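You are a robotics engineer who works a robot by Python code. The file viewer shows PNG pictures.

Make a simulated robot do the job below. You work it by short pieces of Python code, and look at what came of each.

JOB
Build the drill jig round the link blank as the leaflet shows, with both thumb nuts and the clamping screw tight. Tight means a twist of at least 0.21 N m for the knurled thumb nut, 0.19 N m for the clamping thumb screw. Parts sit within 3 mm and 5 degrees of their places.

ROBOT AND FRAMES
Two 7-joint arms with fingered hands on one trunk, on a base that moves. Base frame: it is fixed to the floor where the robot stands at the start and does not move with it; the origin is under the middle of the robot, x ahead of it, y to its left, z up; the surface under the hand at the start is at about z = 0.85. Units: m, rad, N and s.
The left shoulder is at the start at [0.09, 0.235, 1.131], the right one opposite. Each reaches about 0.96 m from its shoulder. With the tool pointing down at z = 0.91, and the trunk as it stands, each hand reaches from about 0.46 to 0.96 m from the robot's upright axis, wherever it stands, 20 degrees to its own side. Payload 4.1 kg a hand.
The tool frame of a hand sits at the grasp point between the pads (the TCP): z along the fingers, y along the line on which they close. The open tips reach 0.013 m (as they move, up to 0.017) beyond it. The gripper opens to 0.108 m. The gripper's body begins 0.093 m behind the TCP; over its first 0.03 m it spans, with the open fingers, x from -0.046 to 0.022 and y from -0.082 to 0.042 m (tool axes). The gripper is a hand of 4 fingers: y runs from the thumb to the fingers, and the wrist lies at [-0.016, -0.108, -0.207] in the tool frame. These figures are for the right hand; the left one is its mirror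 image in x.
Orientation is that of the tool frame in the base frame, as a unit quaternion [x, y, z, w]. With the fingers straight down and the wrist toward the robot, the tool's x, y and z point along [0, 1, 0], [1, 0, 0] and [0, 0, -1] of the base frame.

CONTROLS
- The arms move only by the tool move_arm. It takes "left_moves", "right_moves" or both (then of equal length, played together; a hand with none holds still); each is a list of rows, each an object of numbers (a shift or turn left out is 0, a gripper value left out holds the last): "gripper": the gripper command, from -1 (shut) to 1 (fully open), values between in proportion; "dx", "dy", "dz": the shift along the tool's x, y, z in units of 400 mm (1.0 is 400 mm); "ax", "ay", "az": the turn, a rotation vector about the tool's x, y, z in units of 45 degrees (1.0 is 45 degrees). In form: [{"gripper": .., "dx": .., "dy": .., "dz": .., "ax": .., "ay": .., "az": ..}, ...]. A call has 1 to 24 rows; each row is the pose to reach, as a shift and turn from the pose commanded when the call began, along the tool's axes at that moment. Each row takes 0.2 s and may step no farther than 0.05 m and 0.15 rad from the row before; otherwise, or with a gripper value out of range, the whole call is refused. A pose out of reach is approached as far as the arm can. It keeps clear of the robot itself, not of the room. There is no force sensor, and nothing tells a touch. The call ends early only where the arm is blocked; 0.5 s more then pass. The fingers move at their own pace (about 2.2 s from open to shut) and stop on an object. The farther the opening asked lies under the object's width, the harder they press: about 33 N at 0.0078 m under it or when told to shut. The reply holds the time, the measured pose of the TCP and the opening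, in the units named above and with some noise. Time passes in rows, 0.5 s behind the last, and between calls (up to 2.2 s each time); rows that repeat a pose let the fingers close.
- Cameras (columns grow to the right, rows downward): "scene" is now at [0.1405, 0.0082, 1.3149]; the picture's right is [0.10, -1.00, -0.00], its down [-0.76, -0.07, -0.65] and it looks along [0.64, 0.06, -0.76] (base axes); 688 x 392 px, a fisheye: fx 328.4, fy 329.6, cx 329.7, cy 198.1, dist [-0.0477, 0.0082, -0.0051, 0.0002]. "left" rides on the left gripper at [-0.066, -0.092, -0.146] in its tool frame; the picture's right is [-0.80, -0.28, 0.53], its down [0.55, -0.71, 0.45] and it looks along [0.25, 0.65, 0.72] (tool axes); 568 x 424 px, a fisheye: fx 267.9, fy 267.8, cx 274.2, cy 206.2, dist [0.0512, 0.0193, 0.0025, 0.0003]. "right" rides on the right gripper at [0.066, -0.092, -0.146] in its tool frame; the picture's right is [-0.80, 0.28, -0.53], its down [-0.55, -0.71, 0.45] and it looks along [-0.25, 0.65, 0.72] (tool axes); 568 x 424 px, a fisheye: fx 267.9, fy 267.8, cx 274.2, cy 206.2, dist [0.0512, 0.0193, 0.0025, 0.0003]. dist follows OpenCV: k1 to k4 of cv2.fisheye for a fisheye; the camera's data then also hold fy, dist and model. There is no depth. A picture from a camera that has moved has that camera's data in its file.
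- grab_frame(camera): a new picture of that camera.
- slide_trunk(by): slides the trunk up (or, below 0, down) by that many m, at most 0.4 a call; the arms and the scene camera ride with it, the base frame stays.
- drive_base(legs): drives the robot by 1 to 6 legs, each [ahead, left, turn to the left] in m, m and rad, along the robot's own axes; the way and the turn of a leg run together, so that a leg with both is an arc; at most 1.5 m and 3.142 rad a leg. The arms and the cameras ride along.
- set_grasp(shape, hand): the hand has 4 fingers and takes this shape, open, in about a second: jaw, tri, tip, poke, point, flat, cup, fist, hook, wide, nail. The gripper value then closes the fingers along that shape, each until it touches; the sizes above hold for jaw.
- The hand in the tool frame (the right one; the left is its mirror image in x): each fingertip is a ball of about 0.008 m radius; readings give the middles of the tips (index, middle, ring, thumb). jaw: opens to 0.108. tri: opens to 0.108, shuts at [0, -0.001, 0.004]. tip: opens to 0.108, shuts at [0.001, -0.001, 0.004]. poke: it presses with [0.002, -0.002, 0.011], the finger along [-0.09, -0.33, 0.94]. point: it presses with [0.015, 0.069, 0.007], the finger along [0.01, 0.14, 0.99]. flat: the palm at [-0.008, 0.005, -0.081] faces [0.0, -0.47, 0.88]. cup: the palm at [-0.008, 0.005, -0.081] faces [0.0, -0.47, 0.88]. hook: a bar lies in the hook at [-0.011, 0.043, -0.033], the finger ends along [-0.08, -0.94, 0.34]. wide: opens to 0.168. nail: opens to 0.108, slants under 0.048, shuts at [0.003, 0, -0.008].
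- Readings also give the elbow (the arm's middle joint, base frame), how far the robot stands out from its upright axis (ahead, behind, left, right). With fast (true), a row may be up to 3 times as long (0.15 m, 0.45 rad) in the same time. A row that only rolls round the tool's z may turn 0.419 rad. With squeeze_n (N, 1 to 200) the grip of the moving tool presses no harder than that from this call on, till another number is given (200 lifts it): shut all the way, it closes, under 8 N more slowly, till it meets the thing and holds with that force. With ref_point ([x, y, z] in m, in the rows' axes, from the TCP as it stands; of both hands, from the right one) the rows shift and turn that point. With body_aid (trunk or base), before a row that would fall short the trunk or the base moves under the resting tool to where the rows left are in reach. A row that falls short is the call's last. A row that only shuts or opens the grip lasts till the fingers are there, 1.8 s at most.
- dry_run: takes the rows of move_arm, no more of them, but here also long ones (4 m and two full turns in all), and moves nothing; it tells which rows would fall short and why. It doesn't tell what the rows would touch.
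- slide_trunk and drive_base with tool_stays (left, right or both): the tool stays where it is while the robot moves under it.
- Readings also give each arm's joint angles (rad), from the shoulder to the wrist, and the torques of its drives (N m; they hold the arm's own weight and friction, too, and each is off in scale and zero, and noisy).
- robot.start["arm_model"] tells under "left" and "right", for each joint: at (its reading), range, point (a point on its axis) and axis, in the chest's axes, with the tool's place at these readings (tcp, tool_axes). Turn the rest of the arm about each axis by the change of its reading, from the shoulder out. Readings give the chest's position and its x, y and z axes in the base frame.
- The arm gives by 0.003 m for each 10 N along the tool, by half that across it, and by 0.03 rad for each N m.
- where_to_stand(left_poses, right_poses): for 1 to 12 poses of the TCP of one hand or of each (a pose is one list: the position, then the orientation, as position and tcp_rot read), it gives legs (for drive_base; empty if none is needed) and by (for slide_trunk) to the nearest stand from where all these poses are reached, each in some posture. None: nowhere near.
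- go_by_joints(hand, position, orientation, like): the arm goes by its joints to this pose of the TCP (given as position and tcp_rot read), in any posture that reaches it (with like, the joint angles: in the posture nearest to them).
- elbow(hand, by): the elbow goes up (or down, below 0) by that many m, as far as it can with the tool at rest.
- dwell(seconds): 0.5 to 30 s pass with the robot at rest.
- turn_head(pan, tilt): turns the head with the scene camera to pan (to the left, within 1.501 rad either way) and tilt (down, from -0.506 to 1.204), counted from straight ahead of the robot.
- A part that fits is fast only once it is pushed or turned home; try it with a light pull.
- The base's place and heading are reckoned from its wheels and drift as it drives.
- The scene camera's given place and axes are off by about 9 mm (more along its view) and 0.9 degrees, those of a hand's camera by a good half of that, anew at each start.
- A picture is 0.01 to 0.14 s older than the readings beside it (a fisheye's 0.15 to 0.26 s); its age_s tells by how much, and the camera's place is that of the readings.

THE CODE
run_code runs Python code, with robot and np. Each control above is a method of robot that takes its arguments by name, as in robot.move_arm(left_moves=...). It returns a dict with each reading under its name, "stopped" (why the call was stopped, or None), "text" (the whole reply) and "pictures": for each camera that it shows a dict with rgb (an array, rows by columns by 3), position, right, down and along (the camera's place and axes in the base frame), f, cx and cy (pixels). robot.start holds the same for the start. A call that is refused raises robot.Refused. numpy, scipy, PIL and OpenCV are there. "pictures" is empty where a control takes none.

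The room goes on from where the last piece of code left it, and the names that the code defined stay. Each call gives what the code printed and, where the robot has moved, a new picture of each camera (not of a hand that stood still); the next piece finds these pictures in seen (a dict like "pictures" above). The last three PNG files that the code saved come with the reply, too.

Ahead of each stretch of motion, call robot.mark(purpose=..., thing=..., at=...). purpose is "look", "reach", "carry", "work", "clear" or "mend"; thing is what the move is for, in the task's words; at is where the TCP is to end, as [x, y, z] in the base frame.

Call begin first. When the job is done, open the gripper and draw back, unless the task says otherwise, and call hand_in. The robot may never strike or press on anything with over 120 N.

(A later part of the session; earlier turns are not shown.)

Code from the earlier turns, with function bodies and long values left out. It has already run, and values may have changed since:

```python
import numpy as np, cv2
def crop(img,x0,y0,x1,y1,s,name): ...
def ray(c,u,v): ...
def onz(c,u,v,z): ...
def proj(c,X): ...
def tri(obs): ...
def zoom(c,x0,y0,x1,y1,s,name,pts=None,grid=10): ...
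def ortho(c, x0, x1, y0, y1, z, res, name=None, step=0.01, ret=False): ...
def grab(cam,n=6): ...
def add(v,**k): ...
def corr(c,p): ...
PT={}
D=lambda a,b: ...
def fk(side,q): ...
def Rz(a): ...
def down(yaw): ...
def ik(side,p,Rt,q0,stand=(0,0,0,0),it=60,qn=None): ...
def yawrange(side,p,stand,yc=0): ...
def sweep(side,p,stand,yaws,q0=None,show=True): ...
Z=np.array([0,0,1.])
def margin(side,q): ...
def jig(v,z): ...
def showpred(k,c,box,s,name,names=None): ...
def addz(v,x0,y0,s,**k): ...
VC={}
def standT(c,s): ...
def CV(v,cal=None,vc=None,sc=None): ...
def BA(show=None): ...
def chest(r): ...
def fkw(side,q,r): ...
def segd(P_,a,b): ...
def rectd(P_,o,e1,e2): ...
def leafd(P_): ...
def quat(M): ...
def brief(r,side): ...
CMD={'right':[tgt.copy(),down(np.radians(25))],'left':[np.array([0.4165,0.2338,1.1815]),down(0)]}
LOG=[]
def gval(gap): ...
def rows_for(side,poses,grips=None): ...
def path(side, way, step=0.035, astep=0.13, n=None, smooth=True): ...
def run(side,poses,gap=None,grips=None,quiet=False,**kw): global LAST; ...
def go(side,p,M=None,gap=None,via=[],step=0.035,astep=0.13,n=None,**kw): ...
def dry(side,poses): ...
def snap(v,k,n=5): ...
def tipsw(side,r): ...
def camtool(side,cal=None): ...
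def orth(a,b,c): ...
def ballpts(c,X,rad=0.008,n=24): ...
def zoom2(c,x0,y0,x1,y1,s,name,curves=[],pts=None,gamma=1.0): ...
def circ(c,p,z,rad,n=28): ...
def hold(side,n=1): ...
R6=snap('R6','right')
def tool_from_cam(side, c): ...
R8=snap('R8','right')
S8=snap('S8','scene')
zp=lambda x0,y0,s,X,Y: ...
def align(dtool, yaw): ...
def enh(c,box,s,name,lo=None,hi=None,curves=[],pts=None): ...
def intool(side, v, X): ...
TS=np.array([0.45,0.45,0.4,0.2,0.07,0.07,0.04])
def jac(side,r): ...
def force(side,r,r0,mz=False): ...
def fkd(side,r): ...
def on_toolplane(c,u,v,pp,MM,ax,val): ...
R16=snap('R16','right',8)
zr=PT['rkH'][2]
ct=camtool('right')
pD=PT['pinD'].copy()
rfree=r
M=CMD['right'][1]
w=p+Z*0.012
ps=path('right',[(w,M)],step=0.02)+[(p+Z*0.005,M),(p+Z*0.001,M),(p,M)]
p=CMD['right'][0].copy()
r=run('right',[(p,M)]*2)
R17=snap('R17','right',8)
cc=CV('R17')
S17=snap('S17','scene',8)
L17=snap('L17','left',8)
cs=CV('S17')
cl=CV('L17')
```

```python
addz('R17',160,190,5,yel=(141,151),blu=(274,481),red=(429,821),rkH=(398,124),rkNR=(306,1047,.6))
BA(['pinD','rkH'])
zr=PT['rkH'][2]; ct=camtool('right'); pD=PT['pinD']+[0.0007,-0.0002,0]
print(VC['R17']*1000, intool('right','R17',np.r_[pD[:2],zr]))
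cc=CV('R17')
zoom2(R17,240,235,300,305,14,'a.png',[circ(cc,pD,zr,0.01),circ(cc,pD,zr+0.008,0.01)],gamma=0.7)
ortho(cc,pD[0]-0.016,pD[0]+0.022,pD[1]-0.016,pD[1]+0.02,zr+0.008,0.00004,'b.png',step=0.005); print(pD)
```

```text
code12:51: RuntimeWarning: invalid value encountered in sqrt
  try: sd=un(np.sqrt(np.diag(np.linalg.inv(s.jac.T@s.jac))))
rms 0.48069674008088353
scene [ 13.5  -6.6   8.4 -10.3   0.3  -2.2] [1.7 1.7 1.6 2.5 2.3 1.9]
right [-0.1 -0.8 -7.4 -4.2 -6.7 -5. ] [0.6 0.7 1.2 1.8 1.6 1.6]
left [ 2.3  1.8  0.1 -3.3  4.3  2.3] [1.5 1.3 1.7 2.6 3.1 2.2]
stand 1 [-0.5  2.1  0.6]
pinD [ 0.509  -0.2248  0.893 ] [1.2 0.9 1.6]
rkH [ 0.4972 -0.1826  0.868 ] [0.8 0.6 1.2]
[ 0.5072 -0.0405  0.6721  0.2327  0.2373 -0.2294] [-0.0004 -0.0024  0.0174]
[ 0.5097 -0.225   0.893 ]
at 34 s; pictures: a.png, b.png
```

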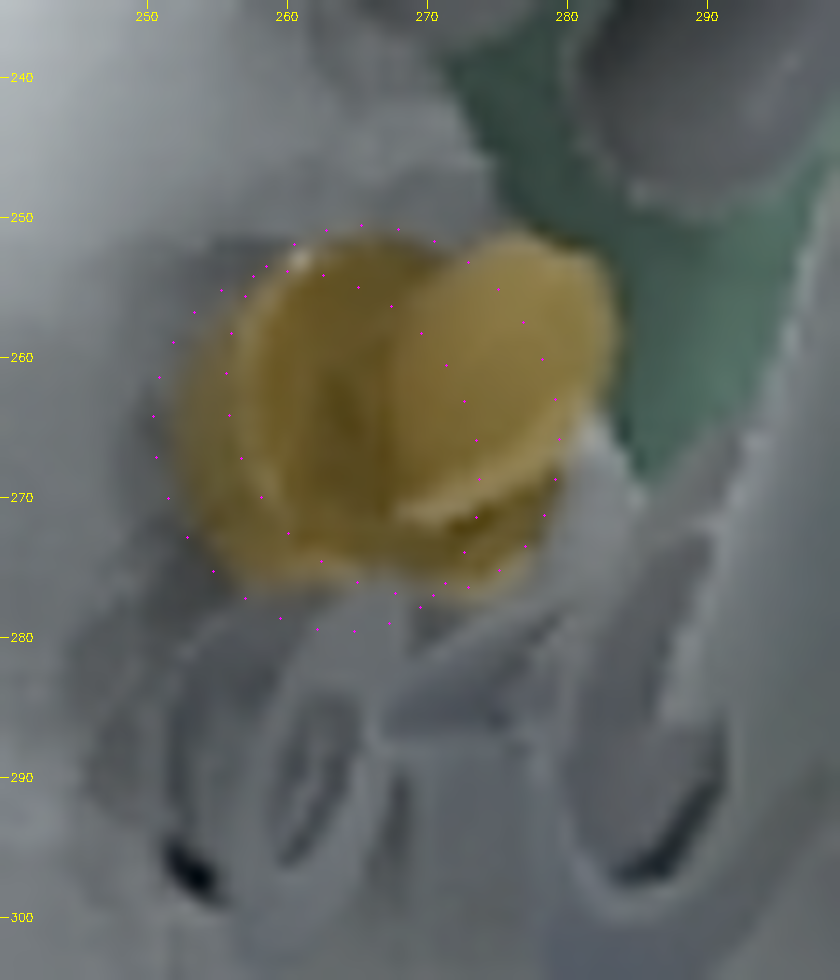

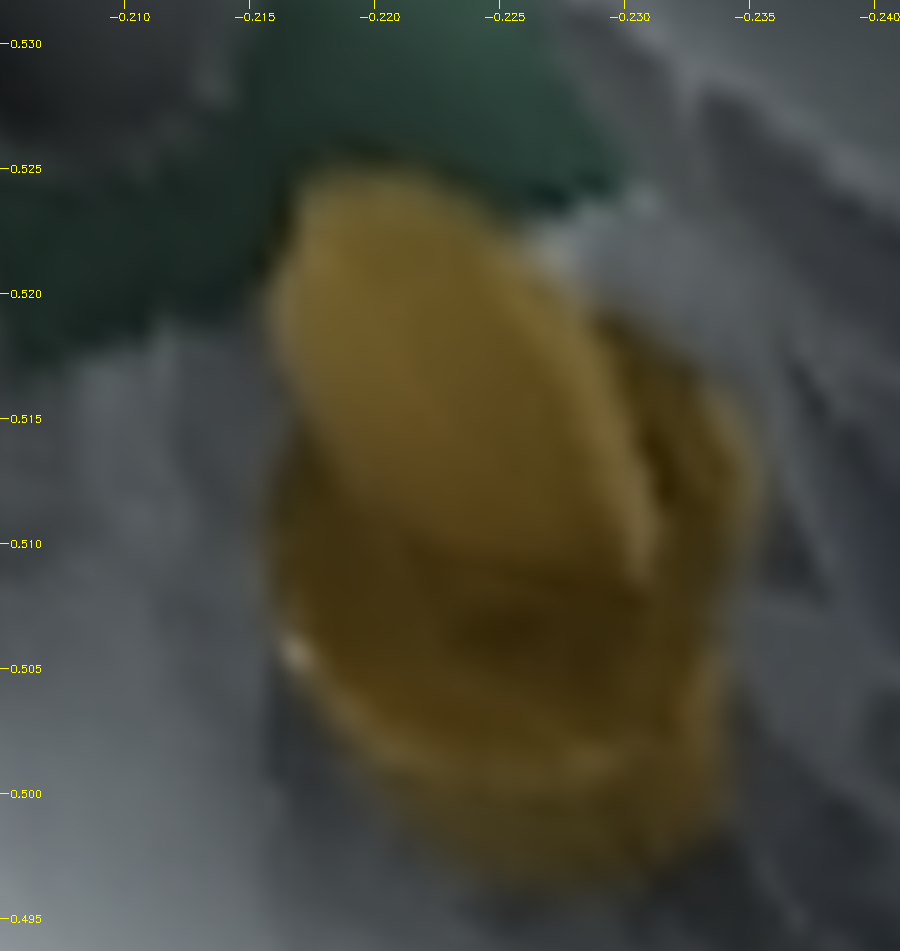

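```python
rA=LOG[-2]['r']; rB=LOG[-1]['r']
J=jac('right',rA); dt=np.array(rA['right_joint torques'])-0.5*(np.array(rB['right_joint torques'])+np.array(rfree['right_joint torques']))
for n,pt in[('tcp',[0,0,0]),('thumb',[-0.002,-0.024,0.015]),('index',[0.009,0.023,0.012]),('screw',[-0.022,-0.031,-0.033])]:
    d=M@np.array(pt); Jp=J[:3]+np.cross(J[3:].T,d).T
    F,res,_,_=np.linalg.lstsq(-Jp.T/TS[:,None],dt/TS,rcond=None); print(n,F,res)
sc=PT['scr']
for v,c,n in[('R16',R16,'a.png'),('R17',R17,'b.png'),('R6',R6,'c.png')]:
    cc=CV(v); u=proj(cc,sc).astype(int)
    zoom2(c,u[0]-65,u[1]-40,u[0]+25,u[1]+35,10,n,[circ(cc,sc,sc[2],0.0125),circ(cc,sc,sc[2]-0.014,0.0125),circ(cc,sc,zr,0.004)],gamma=0.6)
print(intool('right','R17',sc))
```

```text
tcp [-1.8294 -2.2311 11.1511] [1.9237]
thumb [-1.088  -1.2447 11.0665] [4.4643]
index [-2.0295 -3.0283 11.0708] [3.4532]
screw [-2.0612 -0.9915 10.9666] [16.9221]
[-0.0348 -0.0317 -0.0329]
at 34 s; pictures: a.png, b.png, c.png
```

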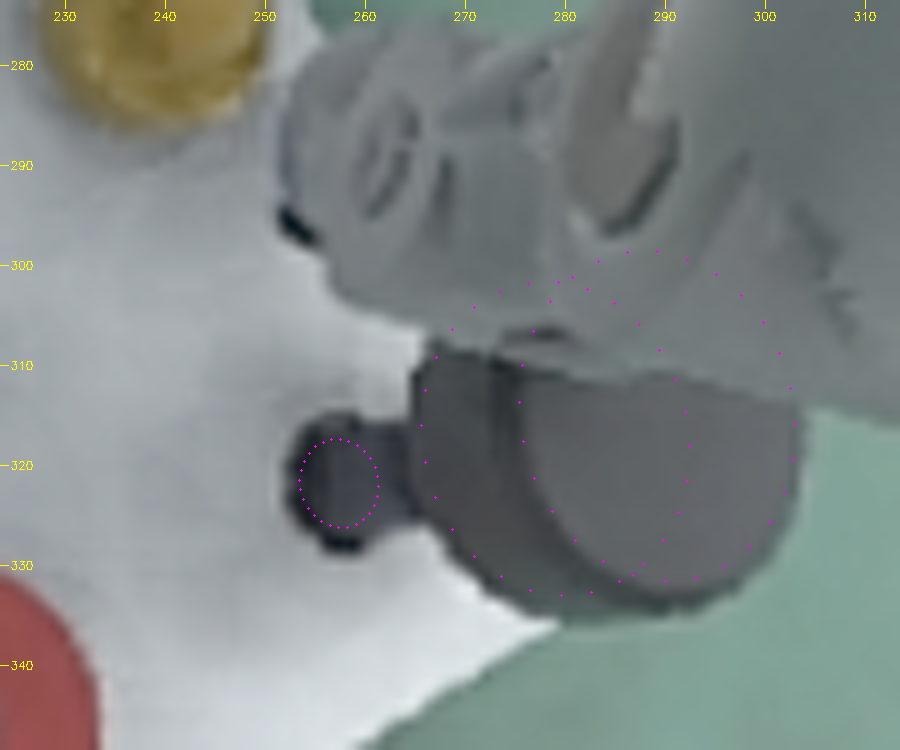

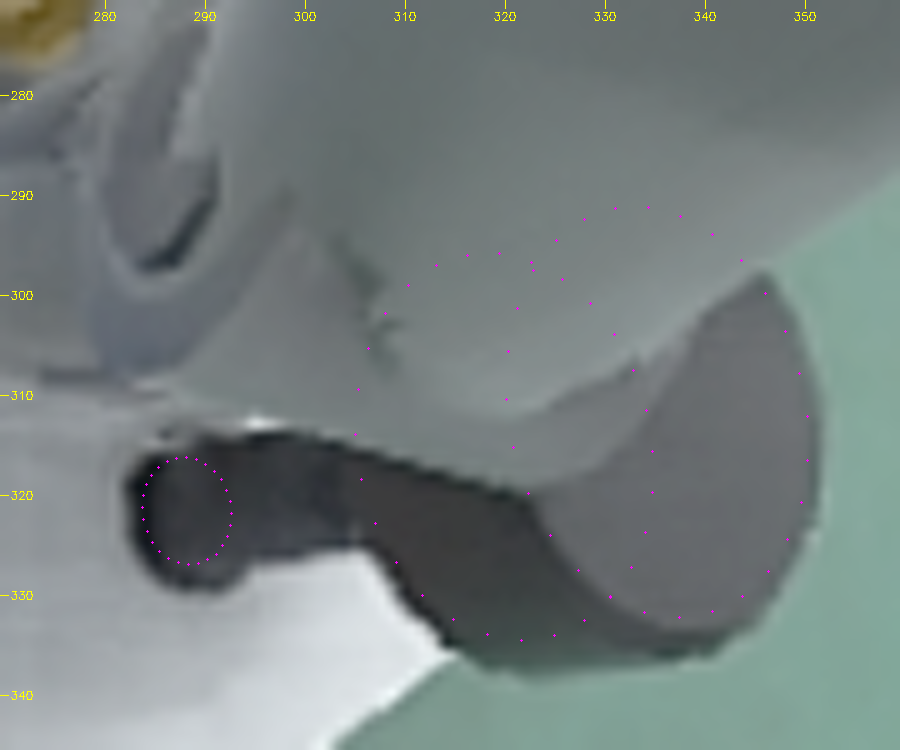

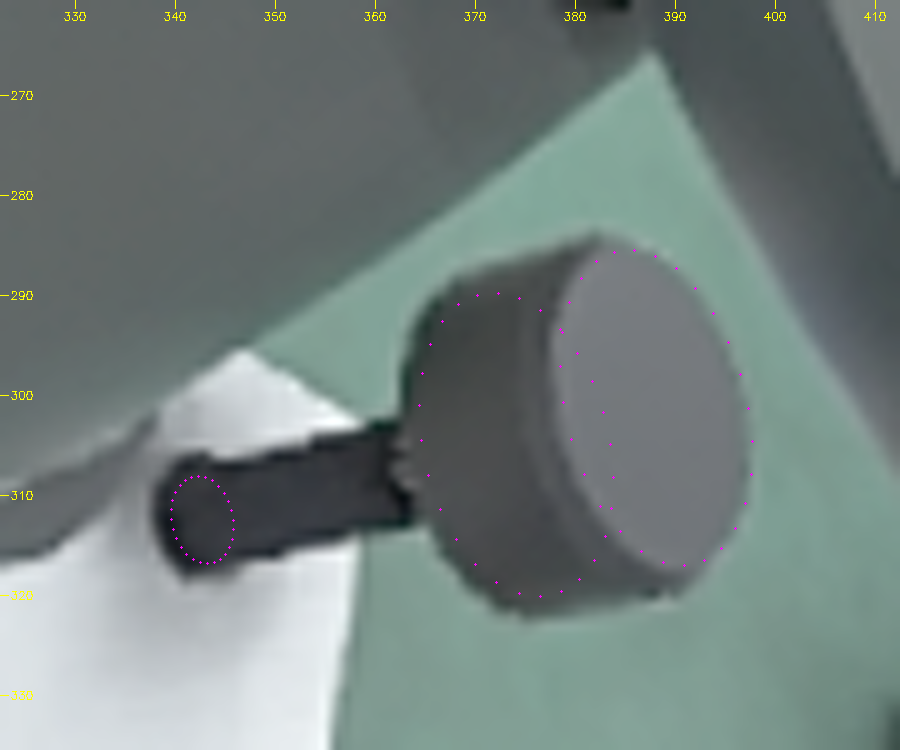

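```python
p=CMD['right'][0]+M@[-0.0003,-0.0028,-0.0002]
r=run('right',[(p,M)]*5,grips=[None,gval(0.012),None,None,None],squeeze_n=12); brief(r,'right'); print('F',force('right',r,rfree))
R18=snap('R18','right',8); cc=CV('R18')
zoom2(R18,240,215,310,305,11,'a.png',[ballpts(ct,t) for t in np.array(r['right_fingertips'])]+[circ(cc,pD,zr+0.008,0.01)],gamma=0.7)
```

```text
t 35.9 stop None cmd [ 0.5096 -0.2261  0.884 ] read-cmd mm [-0.6  0.1 -0.1] mrad [ 1.1  3.8 -4.3] gap 0.0139 tq [19.31, 8.08, 9.11, 2.09, -0.81, 1.38, 0.09]
t 35.9 stopped None pos [0.509, -0.226, 0.8839] rot [0.286, 0.958, 0.0, -0.002] gap 0.0139 
 q [1.134, 0.995, -1.148, 1.681, 1.515, -0.853, -0.124] tq [19.31, 8.08, 9.11, 2.09, -0.81, 1.38, 0.09] 
 tips [[0.0087, 0.0129, 0.004], [-0.01, 0.0145, 0.0039], [-0.0274, 0.0111, -0.0002], [0.0004, -0.0143, 0.0036]] elbow [0.1785, -0.5269, 1.1276]
F [-1.6 -2.8  3.3]
at 36 s; pictures: scene, right, a.png
```

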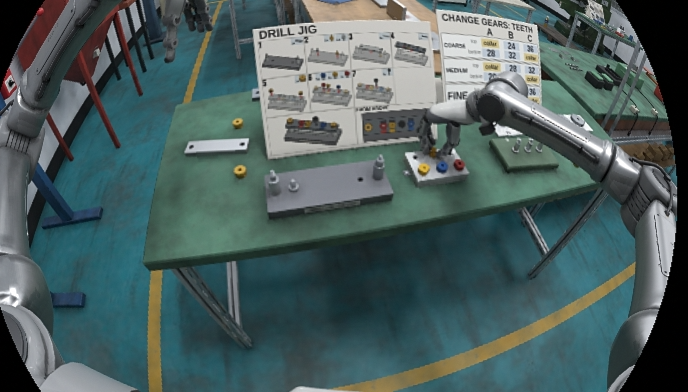

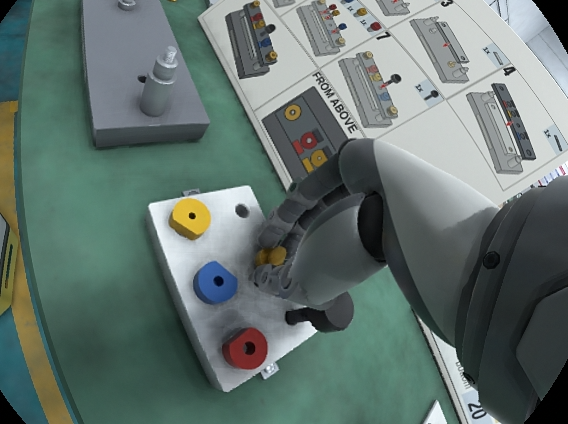

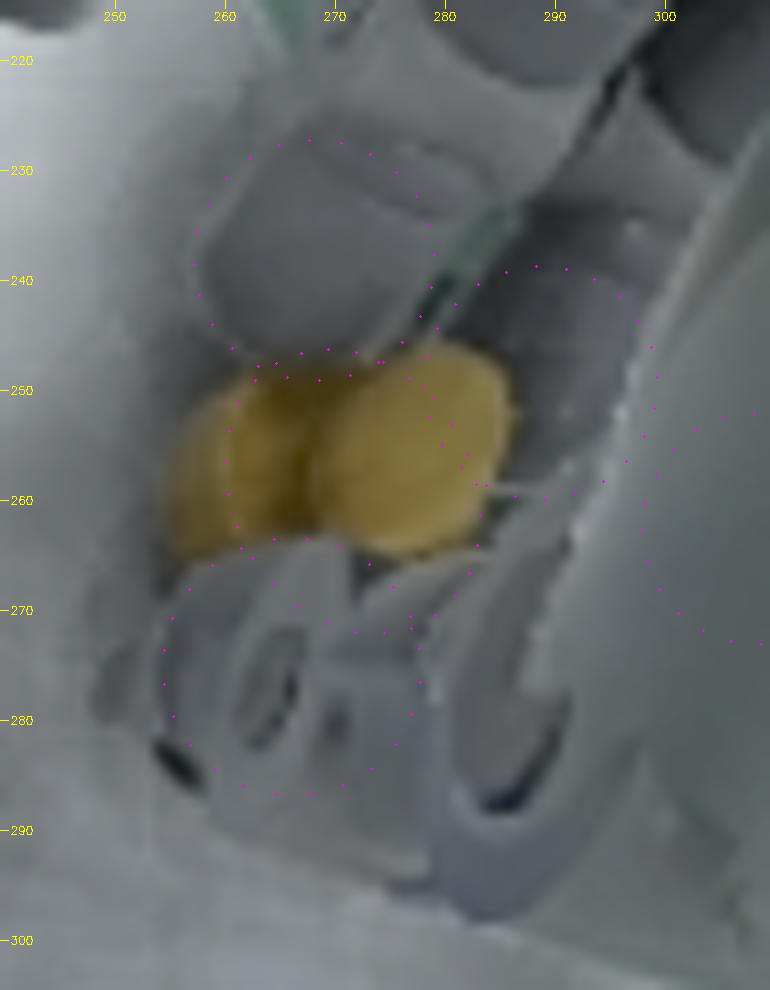

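```python
robot.mark(purpose='carry',thing='diamond locating pin',at=[0.412,-0.06,0.889])
p0=CMD['right'][0].copy()
r=run('right',[(p0+Z*h,M) for h in(0.002,0.005,0.008,0.008)]); brief(r,'right'); print('F',force('right',r,rfree))
R19=snap('R19','right',8); cc=CV('R19')
zoom2(R19,240,215,310,305,11,'a.png',[ballpts(ct,t) for t in np.array(r['right_fingertips'])]+[circ(cc,pD,zr+0.008,0.01)],gamma=0.7)
```

```text
t 37.0 stop None cmd [ 0.5096 -0.2261  0.892 ] read-cmd mm [-0.1 -0.3 -0.3] mrad [ 2.5  1.3 -1.8] gap 0.0108 tq [21.32, 9.36, 10.47, 1.78, -0.93, 1.11, 0.05]
t 37.0 stopped None pos [0.5095, -0.2264, 0.8917] rot [0.285, 0.959, 0.001, -0.001] gap 0.0108 
 q [1.141, 1.0, -1.141, 1.684, 1.524, -0.862, -0.126] tq [21.32, 9.36, 10.47, 1.78, -0.93, 1.11, 0.05] 
 tips [[0.0082, 0.0099, 0.0043], [-0.0089, 0.0124, 0.0047], [-0.0268, 0.008, -0.0007], [0.0012, -0.012, 0.0016]] elbow [0.1786, -0.523, 1.1344]
F [ 0.3 -0.3 -0.7]
at 37 s; pictures: scene, right, a.png
```

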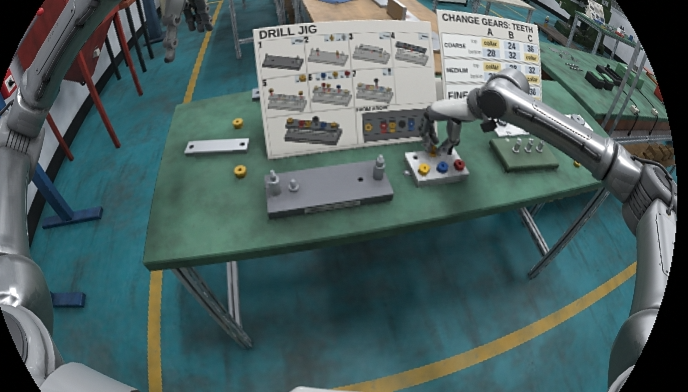

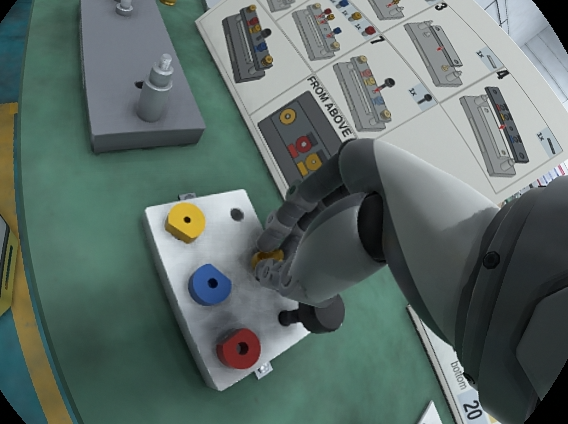

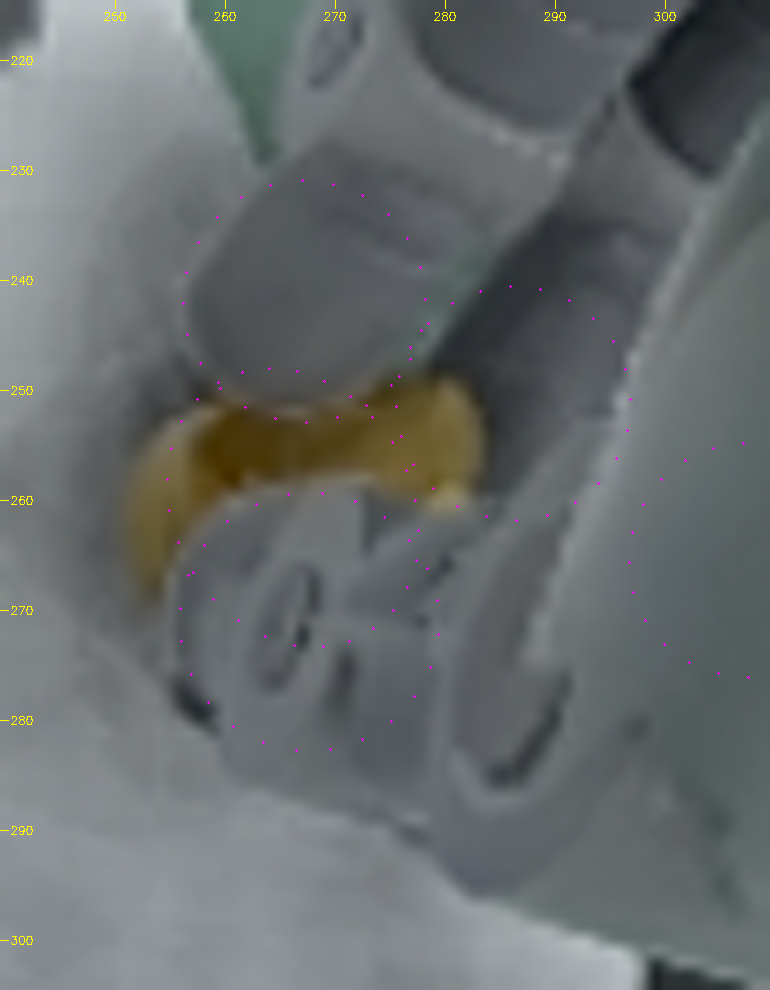

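```python
robot.mark(purpose='mend',thing='diamond locating pin',at=[0.51,-0.226,0.886])
p=CMD['right'][0]+M@[-0.0007,0,0.0058]
r=run('right',[(p,M)]*5,grips=[None,None,-1,-1,-1],squeeze_n=14); brief(r,'right'); print('F',force('right',r,rfree))
R20=snap('R20','right',8); cc=CV('R20')
zoom2(R20,240,215,310,305,11,'a.png',[ballpts(ct,t) for t in np.array(r['right_fingertips'])]+[circ(cc,pD,zr+0.008,0.01)],gamma=0.7)
```

```text
t 38.6 stop None cmd [ 0.5102 -0.2264  0.8862] read-cmd mm [-1.1  0.4  3.4] mrad [ 1.9 -0.6 -1.8] gap 0.0076 tq [18.49, 7.64, 8.75, 1.26, -0.79, 1.09, -0.07]
t 38.6 stopped None pos [0.5091, -0.226, 0.8896] rot [0.285, 0.959, 0.001, 0.0] gap 0.0076 
 q [1.136, 0.995, -1.143, 1.677, 1.52, -0.859, -0.129] tq [18.49, 7.64, 8.75, 1.26, -0.79, 1.09, -0.07] 
 tips [[0.0077, 0.007, 0.0026], [-0.0098, 0.0111, 0.004], [-0.0267, 0.0073, 0.0002], [0.001, -0.0121, 0.0033]] elbow [0.1784, -0.5227, 1.1293]
F [-2.2 -2.1  5.4]
at 39 s; pictures: scene, right, a.png
```

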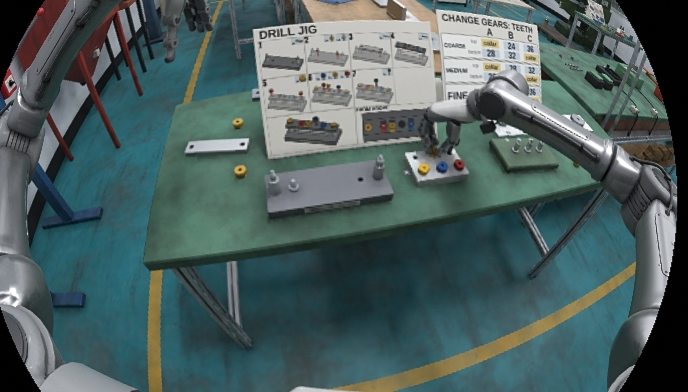

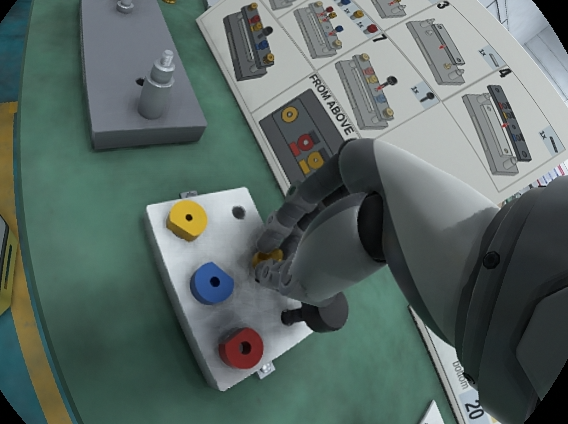

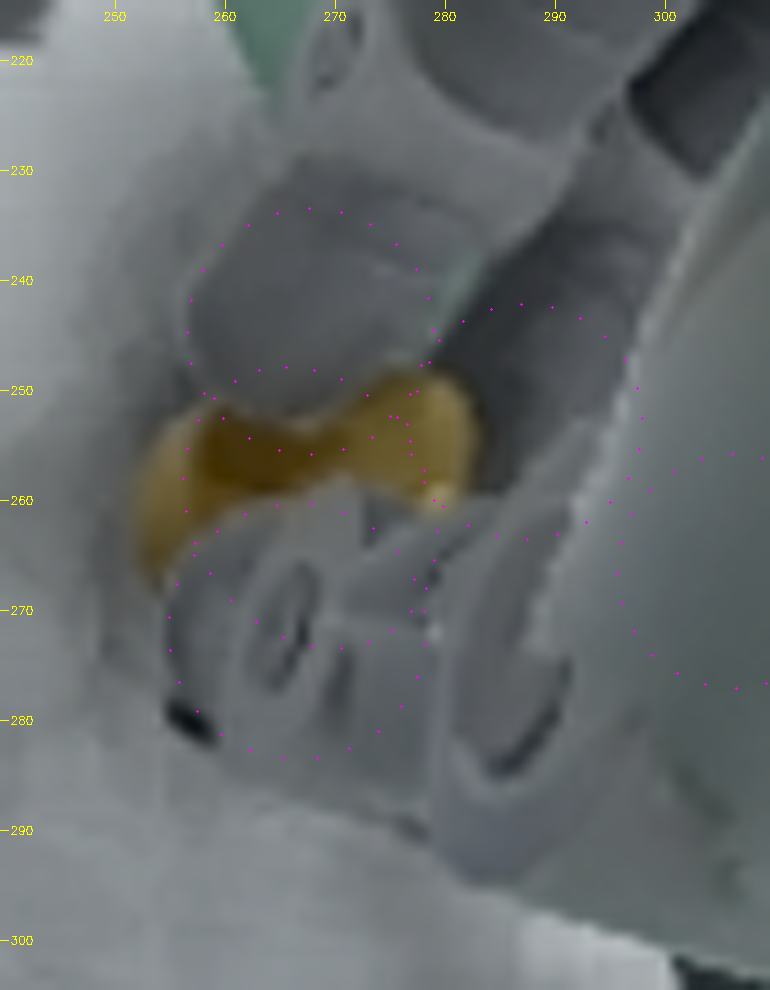

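```python
robot.mark(purpose='carry',thing='diamond locating pin',at=[0.412,-0.06,0.893])
p0=CMD['right'][0].copy()
r=run('right',[(p0+Z*h,M) for h in(0.003,0.006,0.009,0.012,0.012)]); brief(r,'right'); print('F',force('right',r,rfree))
R21=snap('R21','right',8); cc=CV('R21')
zoom2(R21,240,215,310,305,11,'a.png',[ballpts(ct,t) for t in np.array(r['right_fingertips'])]+[circ(cc,pD,zr+0.008,0.01)],gamma=0.7)
```

```text
t 40.1 stop None cmd [ 0.5102 -0.2264  0.8982] read-cmd mm [-0.3  0.2  0.8] mrad [ 2.5  1.3 -1.8] gap 0.0033 tq [21.08, 10.02, 10.24, 1.44, -0.86, 1.0, 0.02]
t 40.1 stopped None pos [0.5099, -0.2262, 0.899] rot [0.285, 0.959, 0.001, -0.001] gap 0.0033 
 q [1.148, 1.004, -1.134, 1.686, 1.531, -0.873, -0.126] tq [21.08, 10.02, 10.24, 1.44, -0.86, 1.0, 0.02] 
 tips [[0.008, 0.0056, 0.0041], [-0.0087, 0.0094, 0.0047], [-0.0272, 0.0057, 0.0002], [0.0019, -0.0064, 0.0016]] elbow [0.1803, -0.5267, 1.1363]
F [ 0.6  0.2 -0.5]
at 40 s; pictures: scene, right, a.png
```

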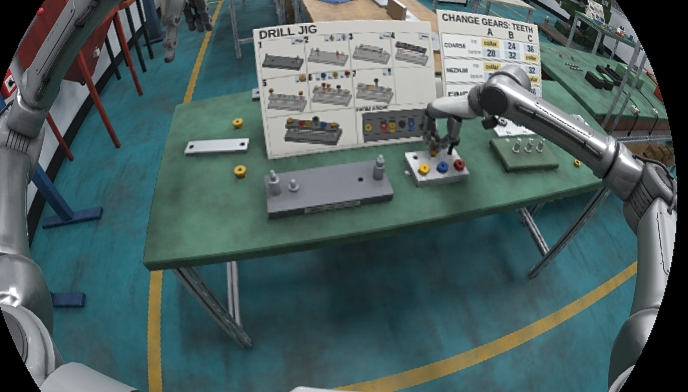

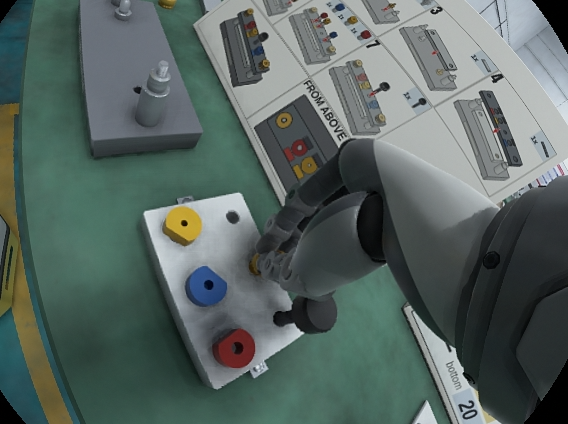

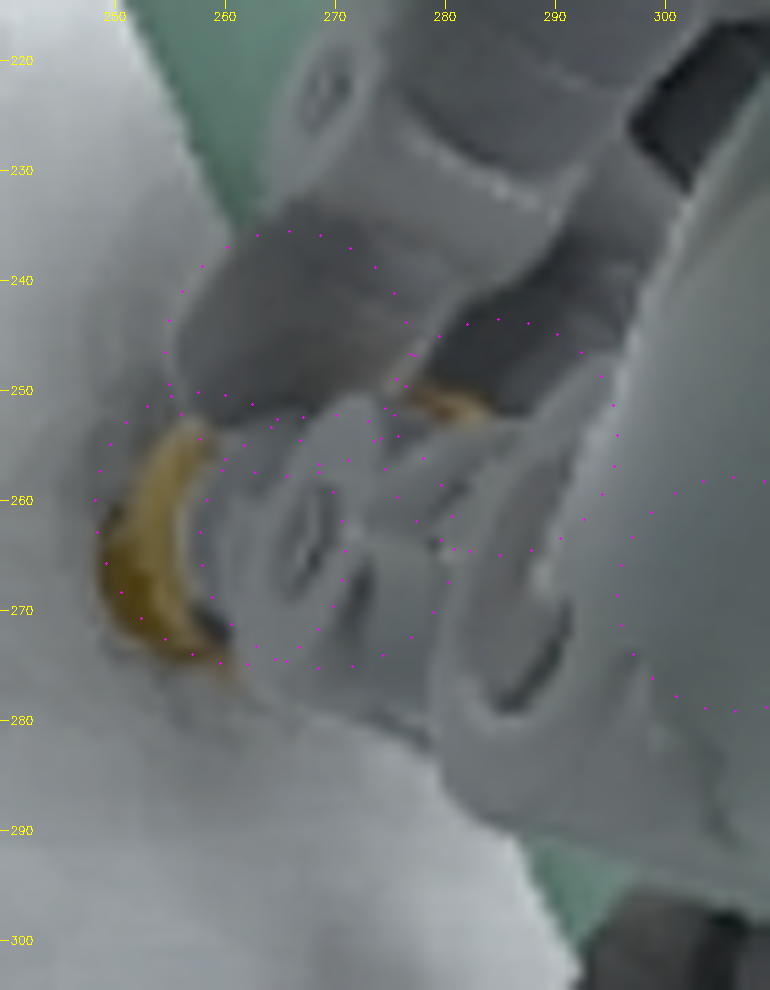

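```python
S21=snap('S21','scene',10); L21=snap('L21','left',10)
cs=CV('S21');cl=CV('L21')
zoom2(S21,415,125,455,165,22,'b.png',[ballpts(cs,t,n=16) for t in tipsw('right',r)],pts=[proj(cs,PT[n]) for n in PT],gamma=0.7)
zoom2(L21,520,100,568,150,18,'c.png',[ballpts(cl,t,n=16) for t in tipsw('right',r)],pts=[proj(cl,PT[n]) for n in PT],gamma=0.7)
zoom2(S8,415,125,455,165,22,'a.png',gamma=0.7,pts=[proj(CV('S8'),PT[n]) for n in PT])
```

```text
at 40 s; pictures: b.png, c.png, a.png
```

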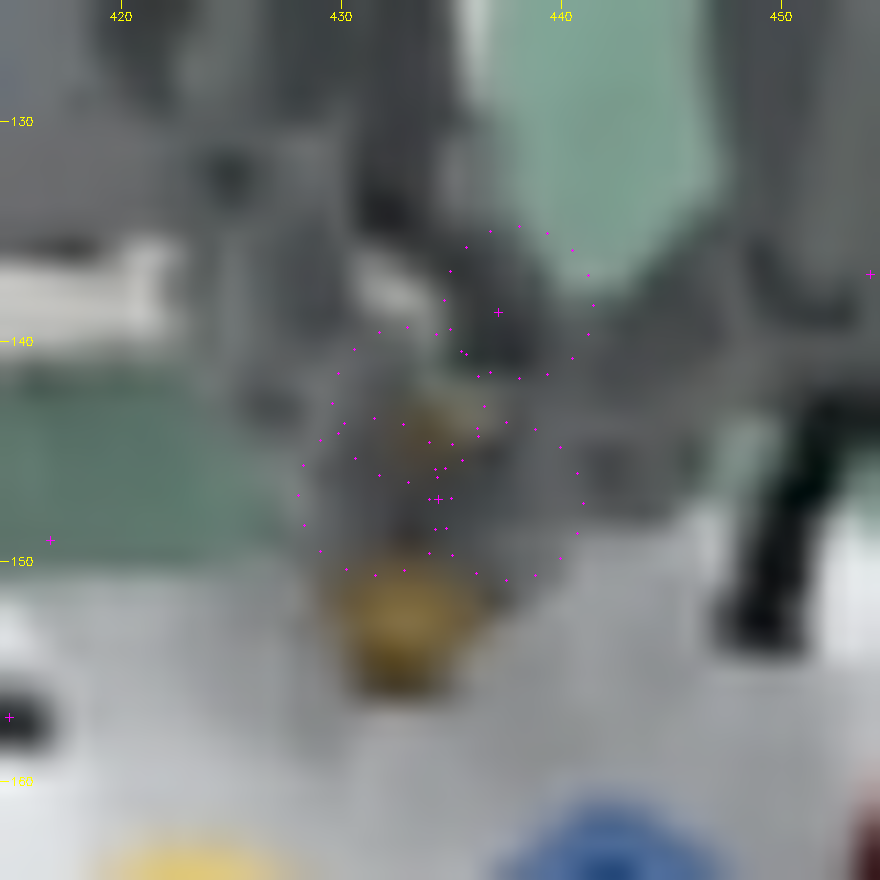

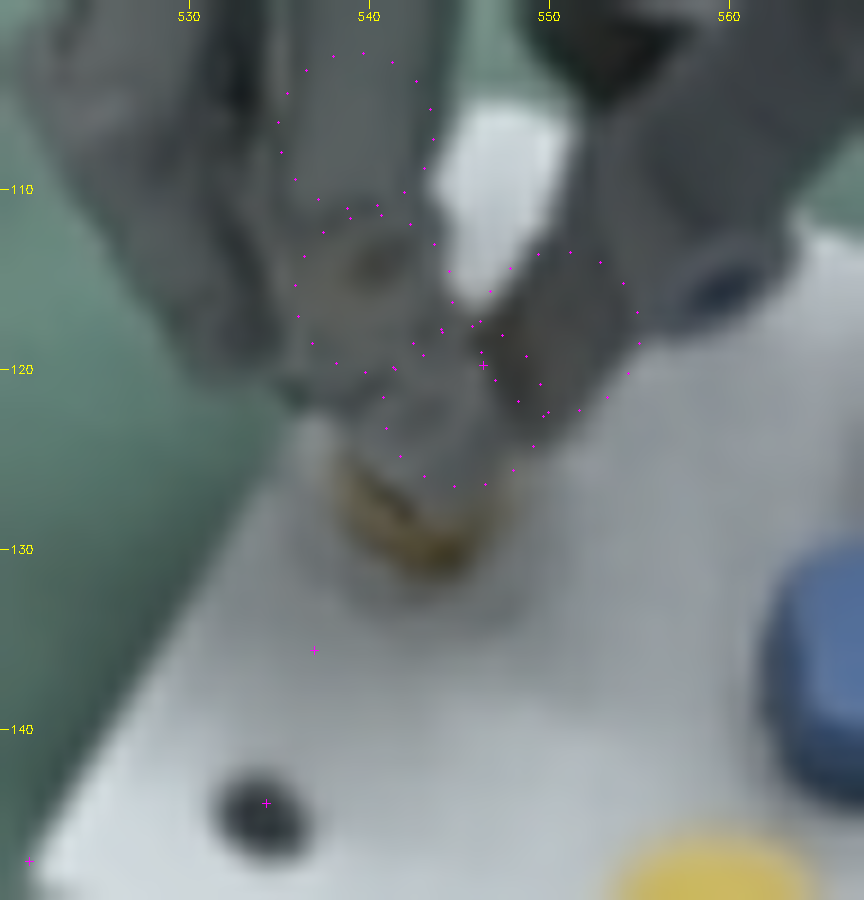

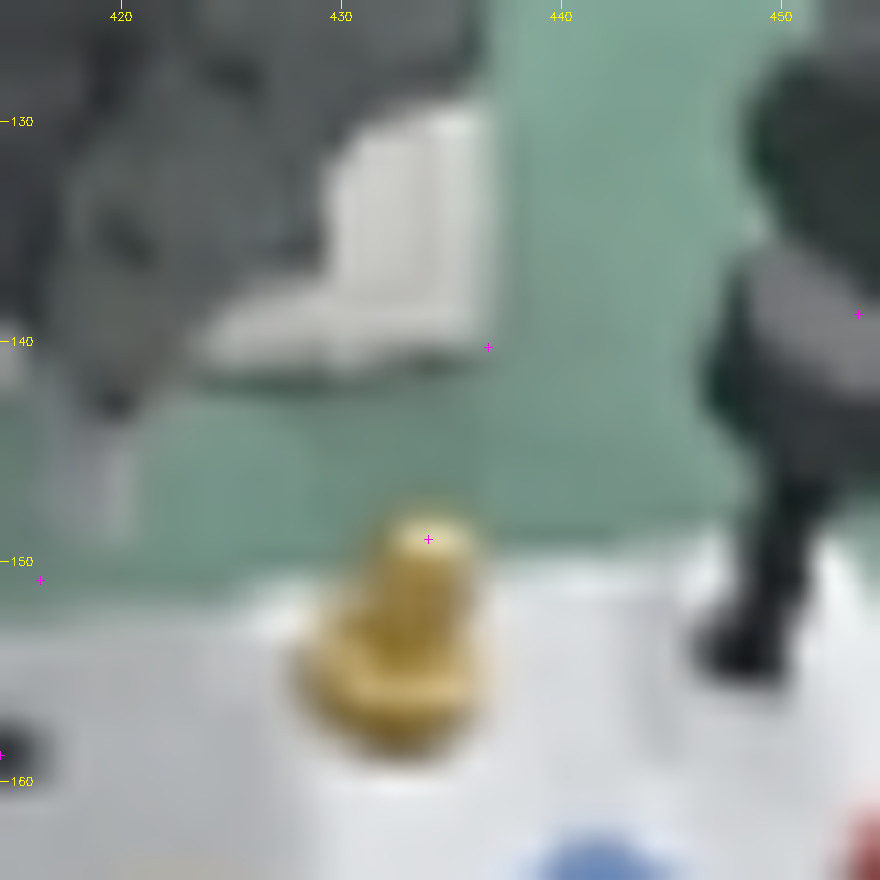

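```python
p0=CMD['right'][0].copy(); M0=CMD['right'][1]
M=down(np.radians(44))
Bt=np.array([-0.001,0.002,0.0365])
pe=PT['hR']+Z*0.014-M@Bt
w1=p0+Z*0.02; w2=p0+Z*0.08+(pe-p0)*np.array([0.1,0.1,0]); w3=pe.copy(); w3[2]=0.978; w3=w3+(p0-pe)*np.array([0.06,0.06,0]); w4=pe+Z*0.03
ps=[(p0+Z*0.004,M0),(p0+Z*0.011,M0)]+path('right',[(w1,M0),(w2,M0),(w3,M),(w4,M),(pe,M)],step=0.028)[1:]
r=run('right',ps+[ps[-1]]*2); brief(r,'right')
R22=snap('R22','right',12); S22=snap('S22','scene',10); L22=snap('L22','left',10)
cc=CV('R22');cs=CV('S22');cl=CV('L22')
zoom2(R22,230,225,310,305,12,'a.png',[ballpts(ct,t) for t in np.array(r['right_fingertips'])],pts=[proj(cc,PT[n]) for n in PT],gamma=0.6)
zoom2(S22,340,145,395,195,18,'b.png',pts=[proj(cs,PT[n]) for n in PT],gamma=0.7)
zoom2(L22,500,170,560,230,16,'c.png',pts=[proj(cl,PT[n]) for n in PT],gamma=0.7)
```

```text
t 43.6 stop None cmd [ 0.41   -0.0608  0.9232] read-cmd mm [-1.5  1.6  0.5] mrad [-1.1  2.6  6.2] gap 0.0003 tq [19.55, 7.05, 10.26, 2.18, -1.39, 0.9, 0.01]
t 43.6 stopped None pos [0.4085, -0.0592, 0.9237] rot [0.388, 0.922, -0.001, -0.001] gap 0.0003 
 q [1.199, 0.831, -1.239, 2.08, 0.922, -1.066, 0.826] tq [19.55, 7.05, 10.26, 2.18, -1.39, 0.9, 0.01] 
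 tips [[0.0088, 0.004, 0.0036], [-0.0098, 0.0099, 0.0047], [-0.0271, 0.0015, 0.0002], [0.0024, -0.0033, 0.0022]] elbow [0.2128, -0.4705, 1.1188]
at 44 s; pictures: scene, right, a.png, b.png, c.png
```

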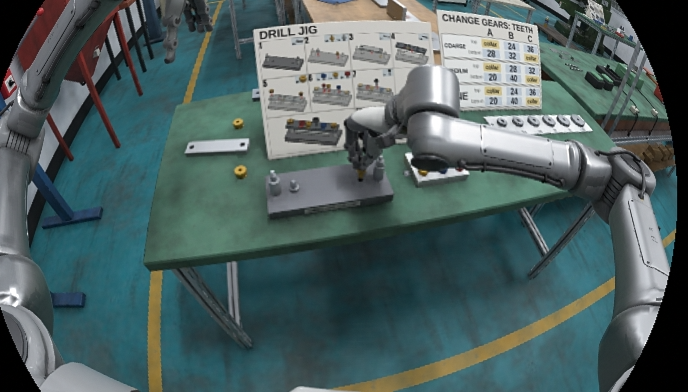

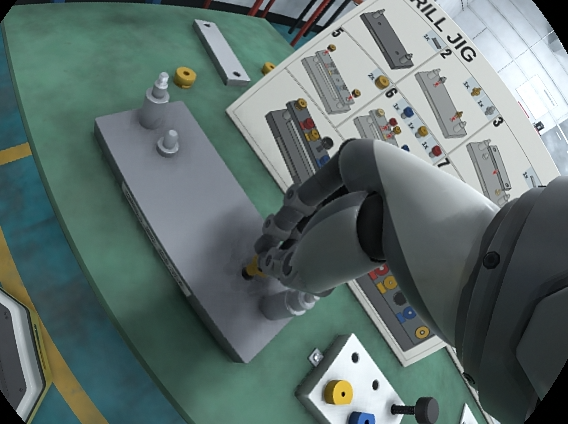

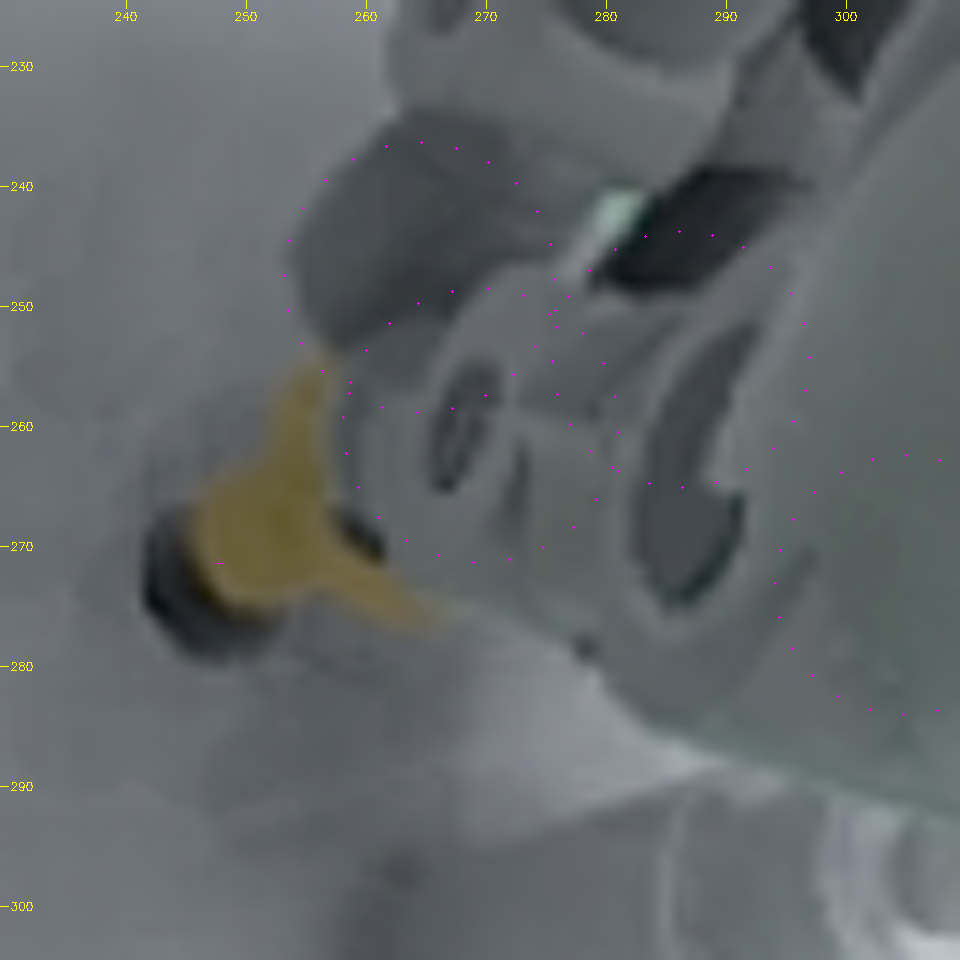

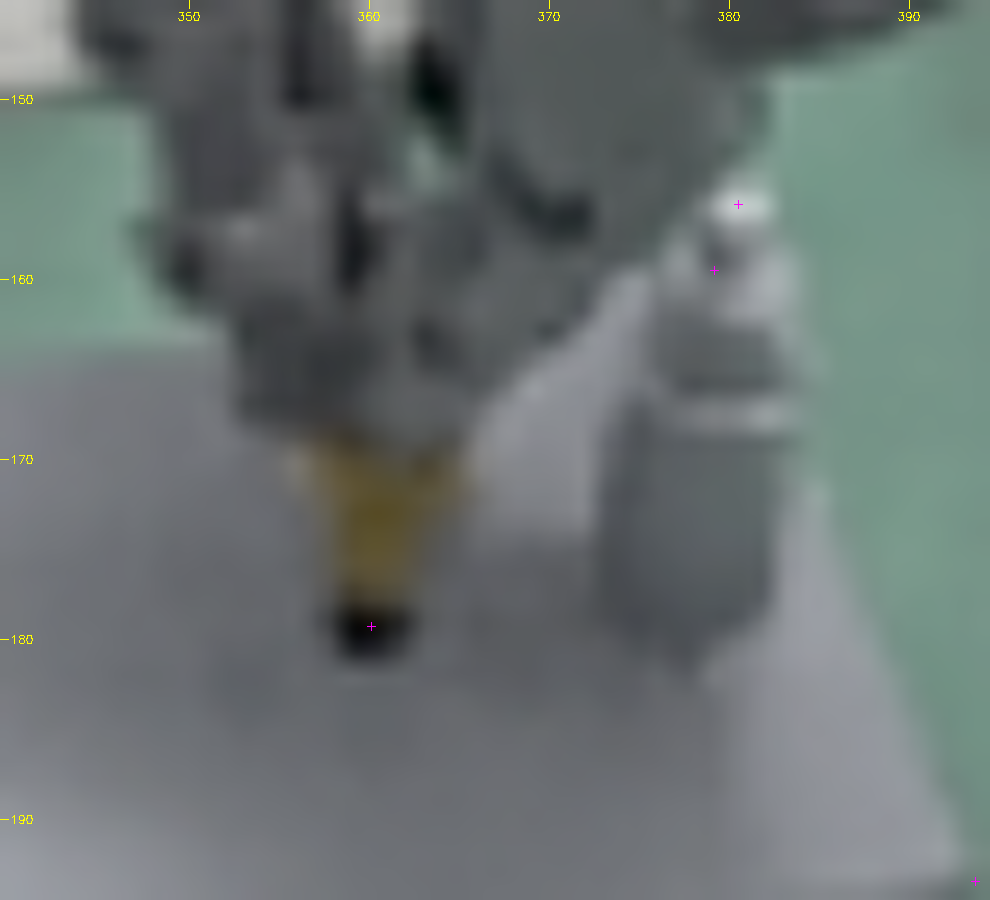

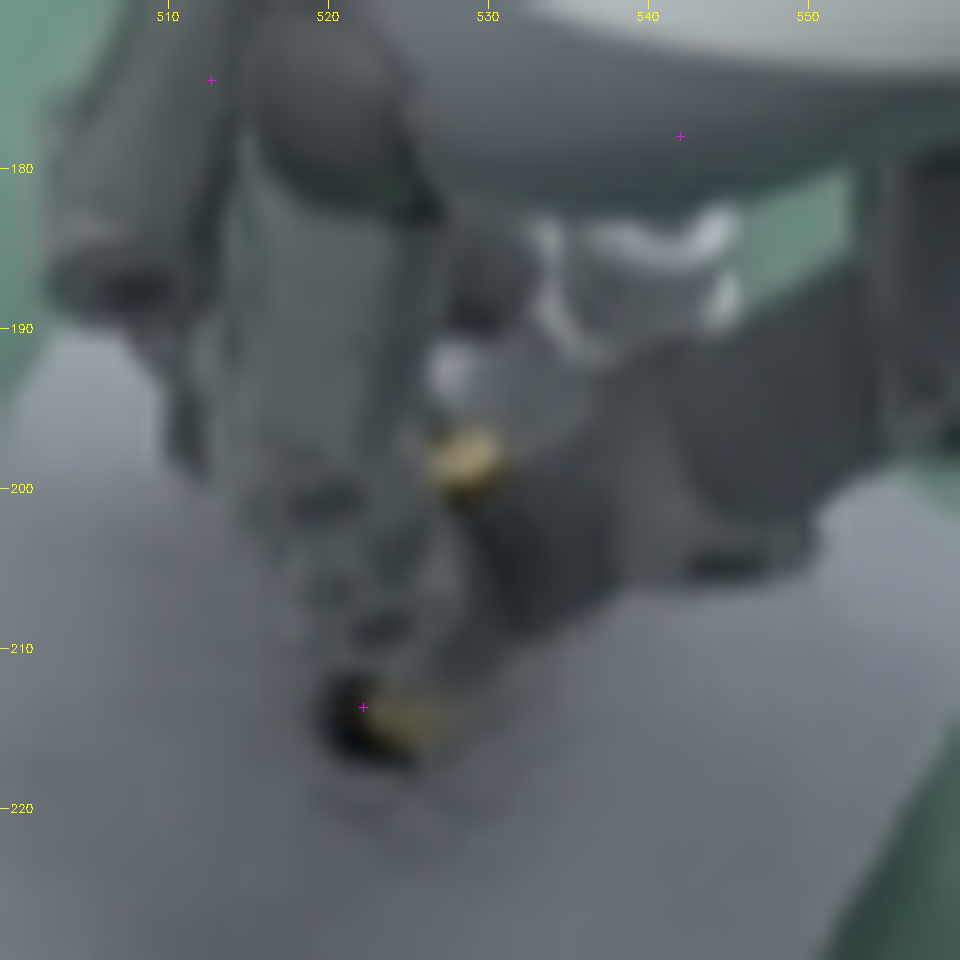

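```python
addz('R22',230,225,12,hR=(213,577,.5))
addz('S22',340,145,18,stR=(741,205),hR=(372,632,.5))
addz('L22',500,170,16,hR=(373,722,.6))
zoom2(R22,85,15,280,170,6,'a.png',pts=[proj(cc,PT[n]) for n in PT])
zoom2(R22,220,270,400,424,6,'b.png',pts=[proj(cc,PT[n]) for n in PT],gamma=0.7)
```

```text
at 44 s; pictures: a.png, b.png
```

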